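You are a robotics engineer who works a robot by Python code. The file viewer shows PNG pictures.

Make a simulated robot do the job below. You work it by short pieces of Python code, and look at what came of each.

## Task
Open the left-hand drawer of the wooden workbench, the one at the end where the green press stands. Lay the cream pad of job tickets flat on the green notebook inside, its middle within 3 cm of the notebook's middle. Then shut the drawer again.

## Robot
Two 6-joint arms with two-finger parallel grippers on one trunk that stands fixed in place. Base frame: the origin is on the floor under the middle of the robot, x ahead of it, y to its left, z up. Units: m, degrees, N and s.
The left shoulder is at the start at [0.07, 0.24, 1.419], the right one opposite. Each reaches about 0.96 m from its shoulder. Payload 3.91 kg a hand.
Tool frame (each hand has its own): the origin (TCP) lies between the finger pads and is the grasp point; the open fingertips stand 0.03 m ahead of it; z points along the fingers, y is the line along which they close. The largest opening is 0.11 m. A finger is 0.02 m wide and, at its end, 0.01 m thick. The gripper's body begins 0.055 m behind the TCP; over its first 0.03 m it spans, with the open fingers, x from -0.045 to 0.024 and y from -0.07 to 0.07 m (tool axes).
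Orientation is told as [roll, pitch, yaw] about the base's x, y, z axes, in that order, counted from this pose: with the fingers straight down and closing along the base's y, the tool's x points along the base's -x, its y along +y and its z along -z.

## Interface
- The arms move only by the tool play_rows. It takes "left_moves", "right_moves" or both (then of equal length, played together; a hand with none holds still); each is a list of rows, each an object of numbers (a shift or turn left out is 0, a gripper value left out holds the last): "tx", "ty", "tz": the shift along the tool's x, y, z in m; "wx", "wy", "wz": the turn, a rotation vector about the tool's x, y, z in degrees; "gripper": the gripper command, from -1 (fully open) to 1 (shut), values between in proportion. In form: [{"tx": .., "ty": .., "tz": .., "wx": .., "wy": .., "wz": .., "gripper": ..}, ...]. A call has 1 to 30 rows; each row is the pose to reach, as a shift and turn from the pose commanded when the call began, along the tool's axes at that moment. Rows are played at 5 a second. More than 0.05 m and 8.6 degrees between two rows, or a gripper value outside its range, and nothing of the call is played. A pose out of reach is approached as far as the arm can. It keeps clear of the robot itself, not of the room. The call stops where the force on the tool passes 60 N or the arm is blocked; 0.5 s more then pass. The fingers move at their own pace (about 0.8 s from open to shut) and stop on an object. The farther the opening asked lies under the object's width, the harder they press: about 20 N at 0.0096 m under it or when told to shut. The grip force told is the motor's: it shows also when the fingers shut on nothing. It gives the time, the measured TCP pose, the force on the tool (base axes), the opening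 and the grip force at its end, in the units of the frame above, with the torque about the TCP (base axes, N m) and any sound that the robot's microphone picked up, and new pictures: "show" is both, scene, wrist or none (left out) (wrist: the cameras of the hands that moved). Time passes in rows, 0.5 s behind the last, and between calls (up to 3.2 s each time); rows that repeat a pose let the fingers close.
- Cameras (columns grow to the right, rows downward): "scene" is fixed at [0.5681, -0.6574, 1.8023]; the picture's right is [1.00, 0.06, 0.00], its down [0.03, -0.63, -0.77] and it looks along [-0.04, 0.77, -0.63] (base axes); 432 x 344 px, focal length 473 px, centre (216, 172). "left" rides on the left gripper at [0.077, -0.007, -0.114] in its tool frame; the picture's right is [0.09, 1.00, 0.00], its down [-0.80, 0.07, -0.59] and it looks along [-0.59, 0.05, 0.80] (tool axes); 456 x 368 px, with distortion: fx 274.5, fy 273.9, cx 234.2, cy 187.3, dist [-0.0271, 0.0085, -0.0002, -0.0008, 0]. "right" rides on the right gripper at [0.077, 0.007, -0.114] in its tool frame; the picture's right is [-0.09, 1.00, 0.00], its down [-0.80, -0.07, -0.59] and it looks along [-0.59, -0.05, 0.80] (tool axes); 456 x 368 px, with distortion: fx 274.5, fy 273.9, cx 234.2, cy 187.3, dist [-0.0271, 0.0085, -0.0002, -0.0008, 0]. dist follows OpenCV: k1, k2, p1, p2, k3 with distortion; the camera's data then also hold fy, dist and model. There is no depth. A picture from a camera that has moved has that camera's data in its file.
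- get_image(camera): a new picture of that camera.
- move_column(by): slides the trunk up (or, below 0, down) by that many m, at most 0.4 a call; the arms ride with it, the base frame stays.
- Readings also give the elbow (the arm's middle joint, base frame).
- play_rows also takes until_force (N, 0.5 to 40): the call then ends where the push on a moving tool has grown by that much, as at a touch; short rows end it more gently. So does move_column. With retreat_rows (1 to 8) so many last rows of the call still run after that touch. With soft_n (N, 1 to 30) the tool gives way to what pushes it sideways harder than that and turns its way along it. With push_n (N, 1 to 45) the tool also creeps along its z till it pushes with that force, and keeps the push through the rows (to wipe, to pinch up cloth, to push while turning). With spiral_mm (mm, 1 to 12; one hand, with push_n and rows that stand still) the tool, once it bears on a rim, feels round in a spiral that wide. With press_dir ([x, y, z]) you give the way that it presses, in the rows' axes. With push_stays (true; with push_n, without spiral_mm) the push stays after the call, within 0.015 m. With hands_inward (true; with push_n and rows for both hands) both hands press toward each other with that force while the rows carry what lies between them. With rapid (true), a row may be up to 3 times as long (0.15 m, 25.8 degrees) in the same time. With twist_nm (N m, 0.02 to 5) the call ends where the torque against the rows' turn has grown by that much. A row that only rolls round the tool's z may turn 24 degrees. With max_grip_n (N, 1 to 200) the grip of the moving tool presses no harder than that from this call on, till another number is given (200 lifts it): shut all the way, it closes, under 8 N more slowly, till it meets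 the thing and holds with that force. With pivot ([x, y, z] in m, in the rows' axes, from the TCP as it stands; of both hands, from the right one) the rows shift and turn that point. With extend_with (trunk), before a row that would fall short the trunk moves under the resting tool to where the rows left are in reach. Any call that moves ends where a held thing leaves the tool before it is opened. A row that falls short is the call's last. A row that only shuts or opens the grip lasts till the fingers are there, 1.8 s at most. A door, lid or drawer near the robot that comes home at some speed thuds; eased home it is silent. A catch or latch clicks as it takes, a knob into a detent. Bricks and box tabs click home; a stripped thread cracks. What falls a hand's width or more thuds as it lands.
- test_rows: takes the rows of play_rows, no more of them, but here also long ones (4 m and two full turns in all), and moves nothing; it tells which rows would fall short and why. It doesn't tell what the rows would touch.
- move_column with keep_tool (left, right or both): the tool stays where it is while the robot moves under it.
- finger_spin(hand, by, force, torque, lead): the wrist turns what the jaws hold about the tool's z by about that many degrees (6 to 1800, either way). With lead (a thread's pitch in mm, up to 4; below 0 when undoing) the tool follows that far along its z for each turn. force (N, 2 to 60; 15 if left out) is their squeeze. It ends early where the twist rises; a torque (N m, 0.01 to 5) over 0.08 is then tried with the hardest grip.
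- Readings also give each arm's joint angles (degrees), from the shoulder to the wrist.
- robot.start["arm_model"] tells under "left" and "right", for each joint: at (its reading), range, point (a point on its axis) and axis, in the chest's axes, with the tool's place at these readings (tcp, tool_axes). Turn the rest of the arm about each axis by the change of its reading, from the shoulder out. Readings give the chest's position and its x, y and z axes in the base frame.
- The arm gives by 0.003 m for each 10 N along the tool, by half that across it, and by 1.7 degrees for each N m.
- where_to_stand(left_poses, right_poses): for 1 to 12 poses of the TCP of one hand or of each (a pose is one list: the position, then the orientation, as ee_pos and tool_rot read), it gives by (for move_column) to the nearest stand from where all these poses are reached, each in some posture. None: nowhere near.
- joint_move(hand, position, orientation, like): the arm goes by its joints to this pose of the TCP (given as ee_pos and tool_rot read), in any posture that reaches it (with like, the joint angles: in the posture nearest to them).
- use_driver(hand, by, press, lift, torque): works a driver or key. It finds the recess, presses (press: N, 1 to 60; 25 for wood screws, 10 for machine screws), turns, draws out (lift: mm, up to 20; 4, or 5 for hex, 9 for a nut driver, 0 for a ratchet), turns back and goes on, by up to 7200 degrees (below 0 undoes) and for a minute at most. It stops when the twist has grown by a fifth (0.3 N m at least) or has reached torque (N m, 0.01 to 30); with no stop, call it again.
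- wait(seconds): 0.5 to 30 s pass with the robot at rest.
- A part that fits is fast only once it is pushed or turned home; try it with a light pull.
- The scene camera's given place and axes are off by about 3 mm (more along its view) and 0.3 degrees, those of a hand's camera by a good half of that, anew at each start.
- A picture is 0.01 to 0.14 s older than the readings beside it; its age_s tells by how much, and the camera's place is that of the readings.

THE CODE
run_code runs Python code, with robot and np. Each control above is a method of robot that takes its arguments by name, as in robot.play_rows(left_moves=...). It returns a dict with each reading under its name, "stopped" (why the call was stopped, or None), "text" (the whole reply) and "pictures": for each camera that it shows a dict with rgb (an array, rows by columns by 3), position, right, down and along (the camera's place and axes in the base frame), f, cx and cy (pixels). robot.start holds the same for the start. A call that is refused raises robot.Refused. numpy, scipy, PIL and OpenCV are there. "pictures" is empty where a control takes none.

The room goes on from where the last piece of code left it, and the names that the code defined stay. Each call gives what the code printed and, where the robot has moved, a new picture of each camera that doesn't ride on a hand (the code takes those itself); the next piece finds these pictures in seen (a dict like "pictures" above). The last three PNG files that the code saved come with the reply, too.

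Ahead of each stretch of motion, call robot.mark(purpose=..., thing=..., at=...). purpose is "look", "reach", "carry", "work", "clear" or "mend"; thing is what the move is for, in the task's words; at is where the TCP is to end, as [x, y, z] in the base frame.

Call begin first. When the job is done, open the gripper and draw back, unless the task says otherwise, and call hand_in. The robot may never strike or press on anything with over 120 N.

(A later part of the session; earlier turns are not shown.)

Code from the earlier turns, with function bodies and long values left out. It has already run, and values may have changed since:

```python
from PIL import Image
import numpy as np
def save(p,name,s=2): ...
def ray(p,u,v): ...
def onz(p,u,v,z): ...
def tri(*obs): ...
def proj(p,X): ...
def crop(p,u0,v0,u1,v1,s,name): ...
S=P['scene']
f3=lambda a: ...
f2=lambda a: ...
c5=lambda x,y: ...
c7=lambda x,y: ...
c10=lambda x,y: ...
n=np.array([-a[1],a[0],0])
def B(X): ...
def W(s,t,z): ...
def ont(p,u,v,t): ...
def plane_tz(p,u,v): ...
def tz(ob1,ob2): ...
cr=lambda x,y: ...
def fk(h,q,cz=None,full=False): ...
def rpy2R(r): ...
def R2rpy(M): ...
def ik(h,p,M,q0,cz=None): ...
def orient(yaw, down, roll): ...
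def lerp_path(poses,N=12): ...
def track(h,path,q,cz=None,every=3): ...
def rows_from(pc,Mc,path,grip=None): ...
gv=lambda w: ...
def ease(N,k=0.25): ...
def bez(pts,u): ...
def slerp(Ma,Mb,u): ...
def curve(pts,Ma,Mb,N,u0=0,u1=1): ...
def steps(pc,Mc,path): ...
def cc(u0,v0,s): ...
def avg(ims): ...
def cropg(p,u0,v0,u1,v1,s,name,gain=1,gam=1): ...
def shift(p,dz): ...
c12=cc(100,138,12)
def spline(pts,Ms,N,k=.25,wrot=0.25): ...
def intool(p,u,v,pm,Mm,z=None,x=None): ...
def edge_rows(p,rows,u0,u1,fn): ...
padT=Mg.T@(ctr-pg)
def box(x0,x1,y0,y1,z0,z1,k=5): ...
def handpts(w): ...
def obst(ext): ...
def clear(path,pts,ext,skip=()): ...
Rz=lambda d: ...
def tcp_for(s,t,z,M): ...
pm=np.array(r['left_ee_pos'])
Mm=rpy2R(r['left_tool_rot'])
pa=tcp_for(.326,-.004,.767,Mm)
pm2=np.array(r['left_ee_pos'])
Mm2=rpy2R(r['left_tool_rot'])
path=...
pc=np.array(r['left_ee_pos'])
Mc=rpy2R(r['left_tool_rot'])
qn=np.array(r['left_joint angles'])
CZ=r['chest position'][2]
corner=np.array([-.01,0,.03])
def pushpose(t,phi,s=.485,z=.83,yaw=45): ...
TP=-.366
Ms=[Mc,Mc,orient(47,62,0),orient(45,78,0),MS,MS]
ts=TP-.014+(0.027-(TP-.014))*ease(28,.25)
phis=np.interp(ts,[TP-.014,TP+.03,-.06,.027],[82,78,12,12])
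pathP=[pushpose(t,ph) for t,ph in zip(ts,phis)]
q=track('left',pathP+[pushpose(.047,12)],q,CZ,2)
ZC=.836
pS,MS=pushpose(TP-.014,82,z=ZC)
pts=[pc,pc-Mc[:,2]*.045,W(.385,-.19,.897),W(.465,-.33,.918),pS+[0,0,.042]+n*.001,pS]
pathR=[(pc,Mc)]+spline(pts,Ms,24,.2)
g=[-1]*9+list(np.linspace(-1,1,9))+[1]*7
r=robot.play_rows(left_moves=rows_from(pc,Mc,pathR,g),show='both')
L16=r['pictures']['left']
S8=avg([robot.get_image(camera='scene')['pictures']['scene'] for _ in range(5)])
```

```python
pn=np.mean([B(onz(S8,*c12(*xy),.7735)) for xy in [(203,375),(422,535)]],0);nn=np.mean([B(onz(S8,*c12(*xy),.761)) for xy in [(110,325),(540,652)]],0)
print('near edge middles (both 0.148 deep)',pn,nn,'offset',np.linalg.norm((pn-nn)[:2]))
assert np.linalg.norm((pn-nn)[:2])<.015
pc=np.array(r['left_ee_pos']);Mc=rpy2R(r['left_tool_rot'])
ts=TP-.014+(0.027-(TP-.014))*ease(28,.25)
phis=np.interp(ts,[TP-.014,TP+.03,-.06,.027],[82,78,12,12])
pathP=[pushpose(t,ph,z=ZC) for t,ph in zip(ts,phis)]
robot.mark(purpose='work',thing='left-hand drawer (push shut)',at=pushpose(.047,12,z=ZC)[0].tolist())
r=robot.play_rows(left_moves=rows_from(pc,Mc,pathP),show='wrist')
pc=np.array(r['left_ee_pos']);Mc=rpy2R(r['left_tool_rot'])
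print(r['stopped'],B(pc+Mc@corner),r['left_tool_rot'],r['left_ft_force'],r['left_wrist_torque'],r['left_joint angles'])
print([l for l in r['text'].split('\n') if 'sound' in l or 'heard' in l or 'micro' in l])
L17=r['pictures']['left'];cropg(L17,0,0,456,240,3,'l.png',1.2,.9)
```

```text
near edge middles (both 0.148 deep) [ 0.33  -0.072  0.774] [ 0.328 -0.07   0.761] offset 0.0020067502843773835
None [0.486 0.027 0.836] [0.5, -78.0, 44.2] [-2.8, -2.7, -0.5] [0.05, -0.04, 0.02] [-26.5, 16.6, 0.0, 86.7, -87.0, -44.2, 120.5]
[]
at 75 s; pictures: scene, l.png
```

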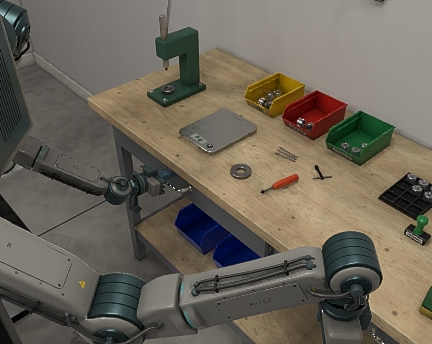

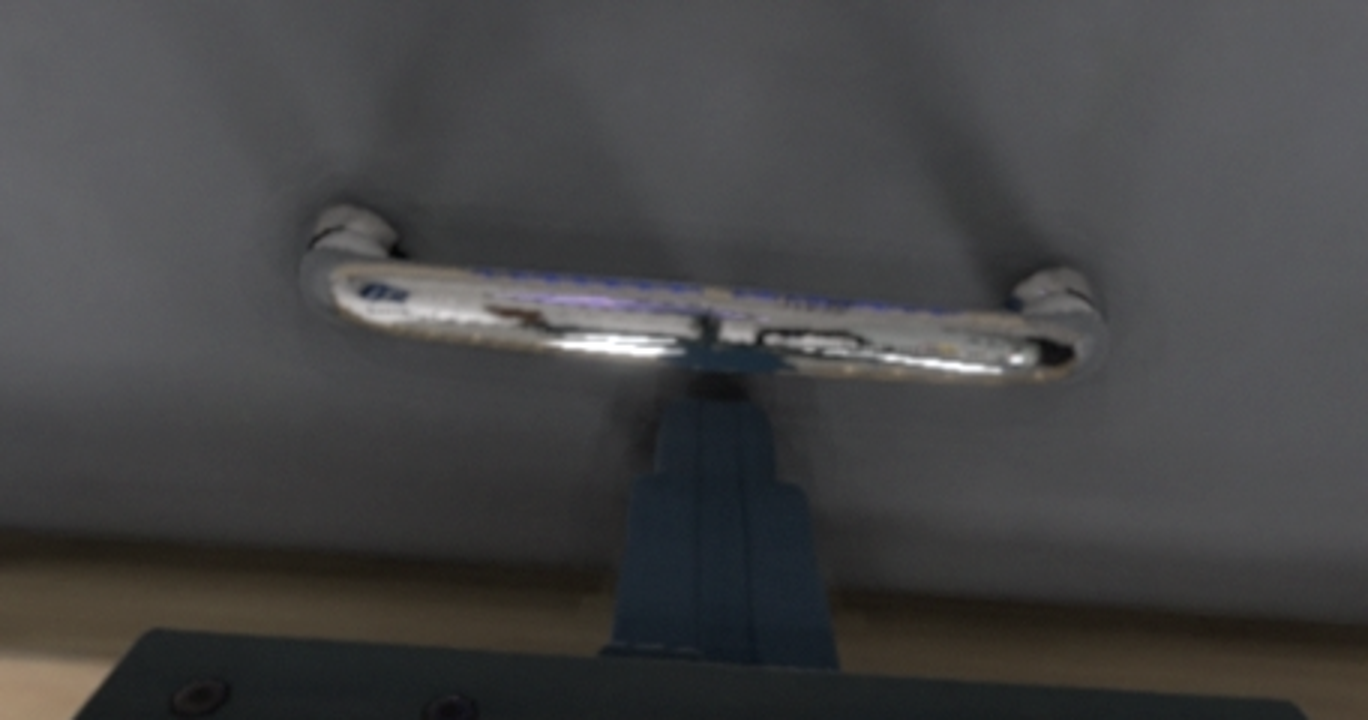

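```python
ds=np.cumsum([.004,.004,.004,.003,.002,.002,.002,.002,.002,.002,.002])
path=[(pc+n*d,Mc) for d in ds]
r=robot.play_rows(left_moves=rows_from(pc,Mc,path),until_force=10,show='both')
pc=np.array(r['left_ee_pos']);Mc=rpy2R(r['left_tool_rot'])
print(r['text']);print(B(pc+Mc@corner))
S9=r['pictures']['scene'];cropg(S9,70,80,300,280,5,'s.png',1,1)
```

```text
t: 78.0
left_ee_pos: [0.3637, 0.5158, 0.8316]
left_tool_rot: [0.4, -78.0, 44.5]
left_ft_force: [-1.9, -1.1, -0.6]
left_wrist_torque: [0.0, -0.01, 0.02]
left_width: 0.0002
left_grasp_force: 14.3
left_joint angles: [-24.4, 18.2, 0.0, 84.7, -85.5, -43.5, 120.5]
left_elbow: [-0.0733, 0.3686, 1.0647]
right_ee_pos: [0.724, -0.2392, 1.113]
right_tool_rot: [-0.1, 0.1, 0.0]
right_ft_force: [-0.4, -0.5, 0.5]
right_wrist_torque: [-0.01, 0.02, -0.02]
right_width: 0.1101
right_grasp_force: 0.2
right_joint angles: [48.0, 0.0, 0.0, 67.3, -0.1, -115.2, 0.0]
right_elbow: [0.3868, -0.2392, 1.1726]
left joints allow a turn about the tool's z of: [290.0, -50.0]
trunk travel left (down, up): [-0.924, 0.016]
chest position: [0.0028, 0.0001, 1.4281]
chest axes: [[1.0, 0.0, -0.0019], [0.0, 1.0, -0.0003], [0.0019, 0.0003, 1.0]]
heard: click
stopped in row 11 (left hand): the force on the tool changed by as much as was asked; the commanded pose now lies on the row's line, as far along as the tool got
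[0.485 0.048 0.835]
at 78 s; pictures: scene, s.png
```

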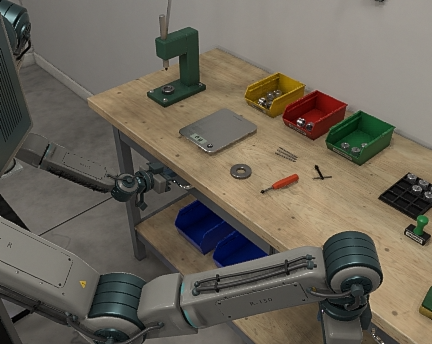

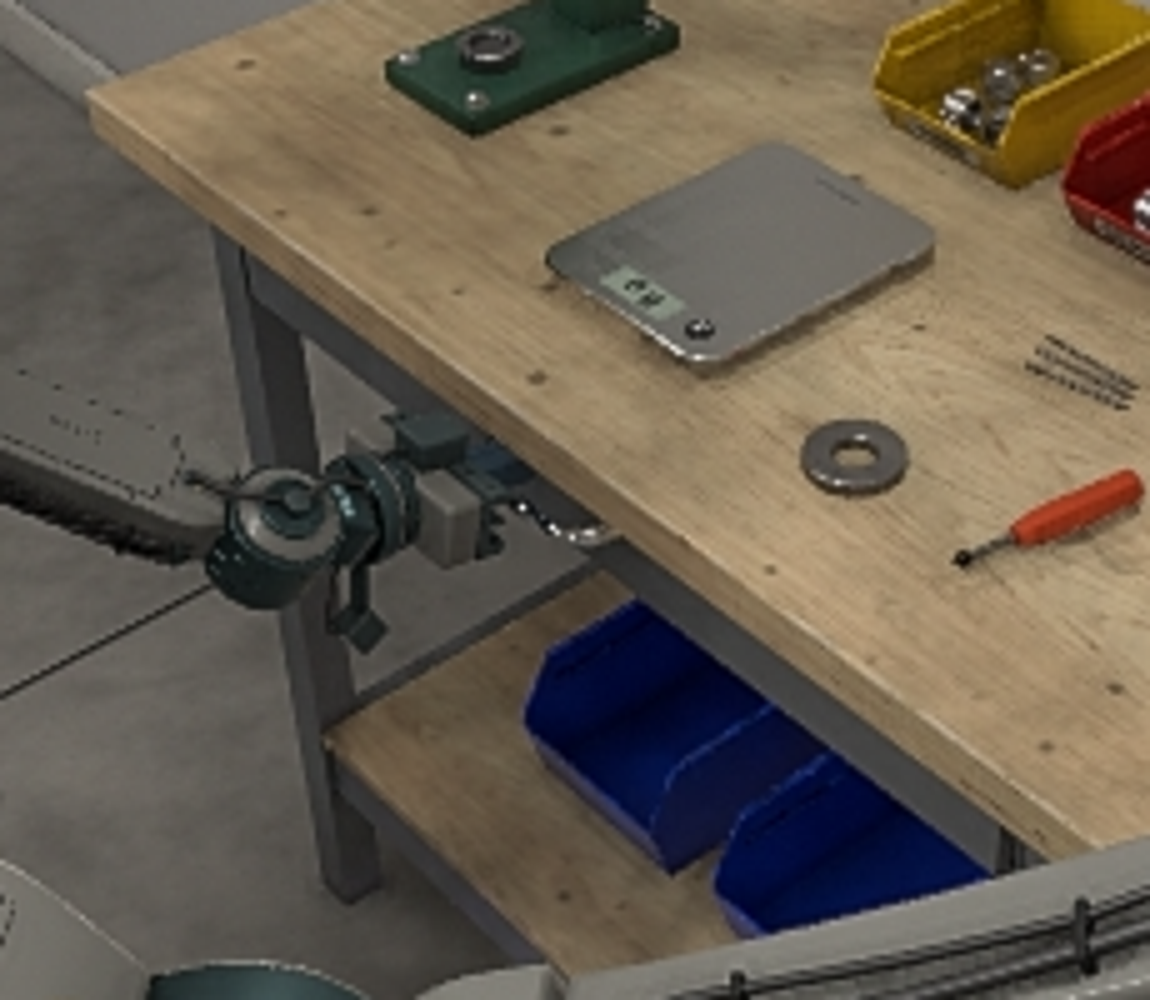

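```python
pF=pc-n*.17+[0,0,.02]
path=[(pc+(pF-pc)*u,Mc) for u in ease(10,.3)]
g=[1,1,1,.5,0,-.5,-1,-1,-1,-1]
robot.mark(purpose='clear',thing='left-hand drawer',at=pF.tolist())
r=robot.play_rows(left_moves=rows_from(pc,Mc,path,g),show='both')
print(r['stopped'],B(r['left_ee_pos']),r['left_width'],r['left_ft_force'])
Sf=avg([robot.get_image(camera='scene')['pictures']['scene'] for _ in range(4)])
cropg(Sf,130,140,230,220,10,'a.png')
d=np.abs(Sf['rgb']-S['rgb'].astype(float)).max(2)
Image.fromarray(np.clip(d*4,0,255).astype(np.uint8)).resize((864,688)).save('d.png')
save(r['pictures']['left'],'l.png',2)
```

```text
None [ 0.484 -0.152  0.853] 0.1099 [-0.3, -1.0, 0.1]
at 80 s; pictures: scene, a.png, d.png, l.png
```

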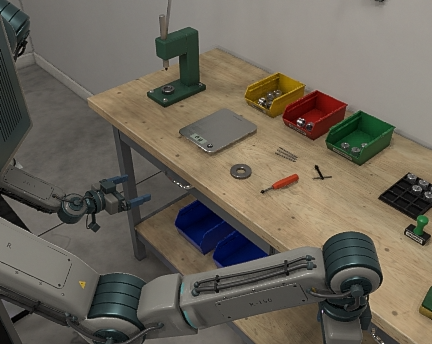

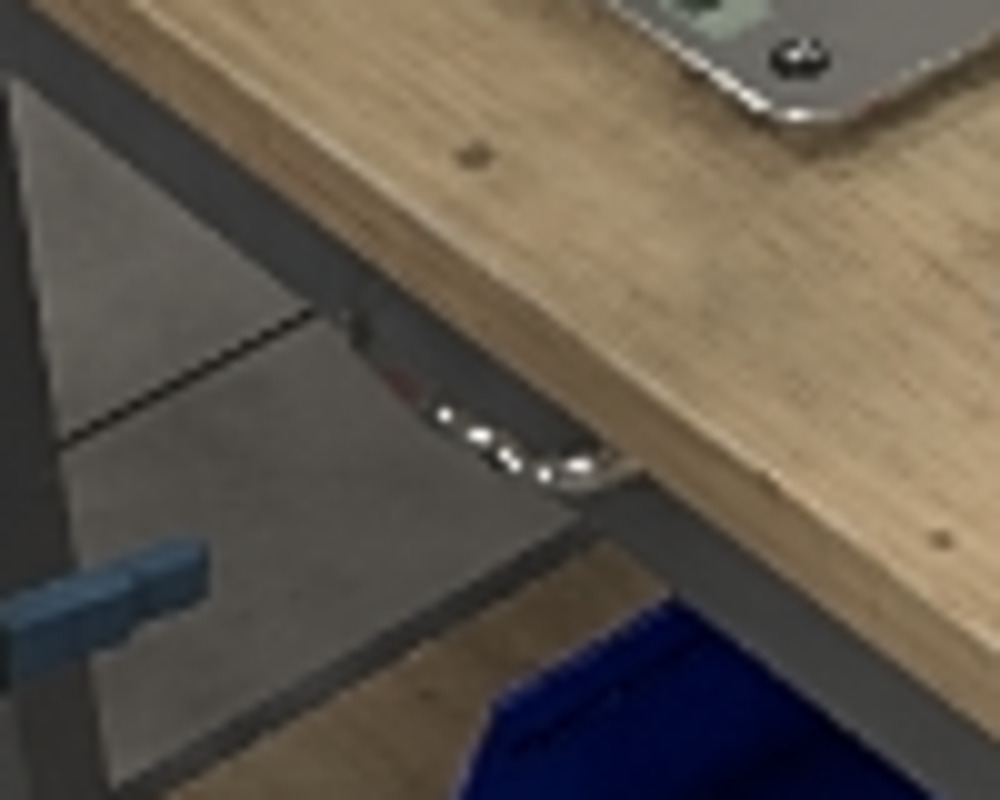

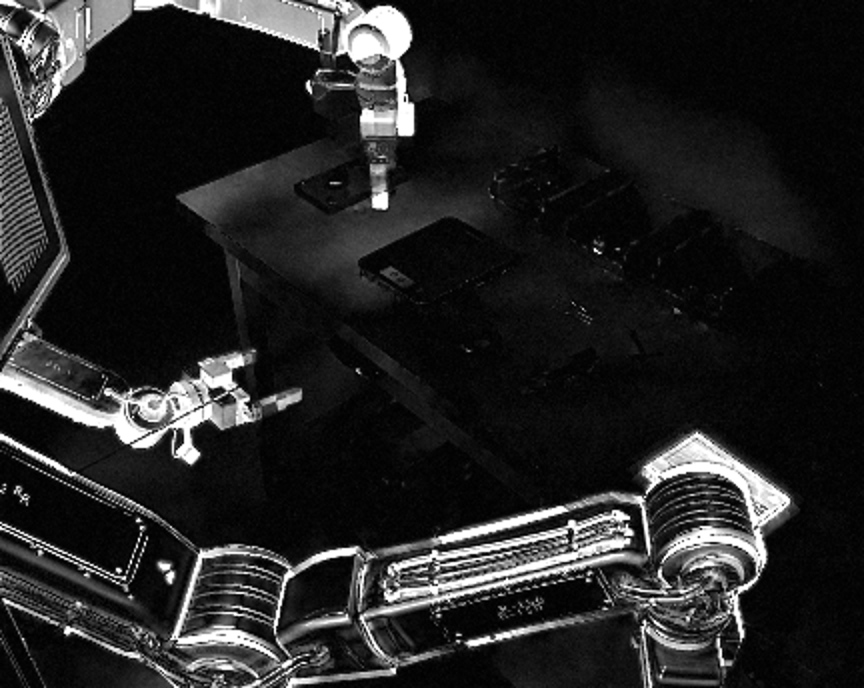

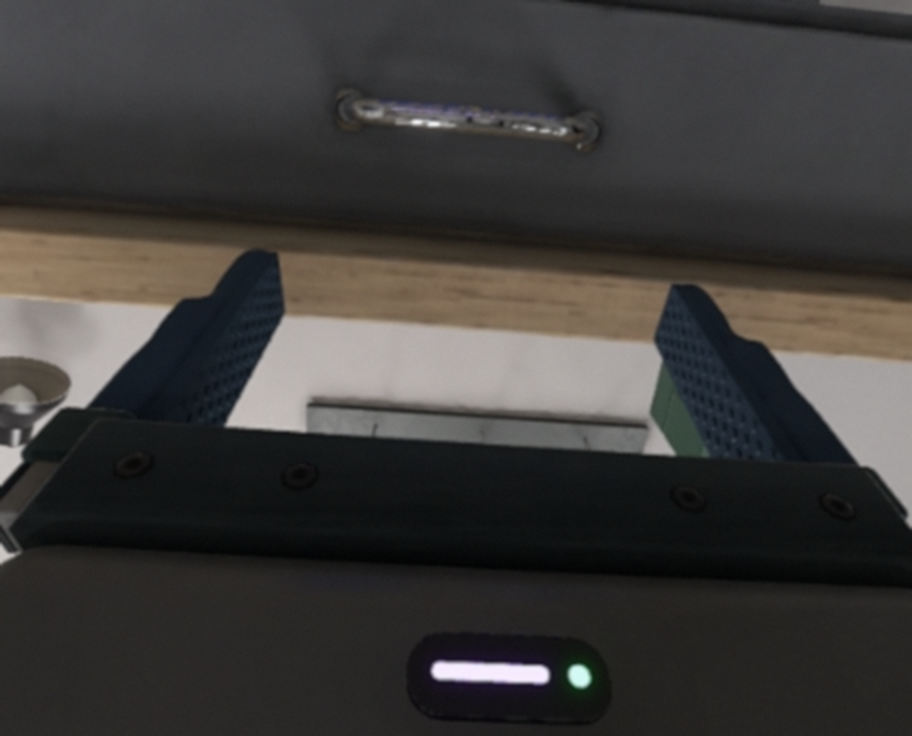

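Request:
hand_in()

```text
Handed in.
```

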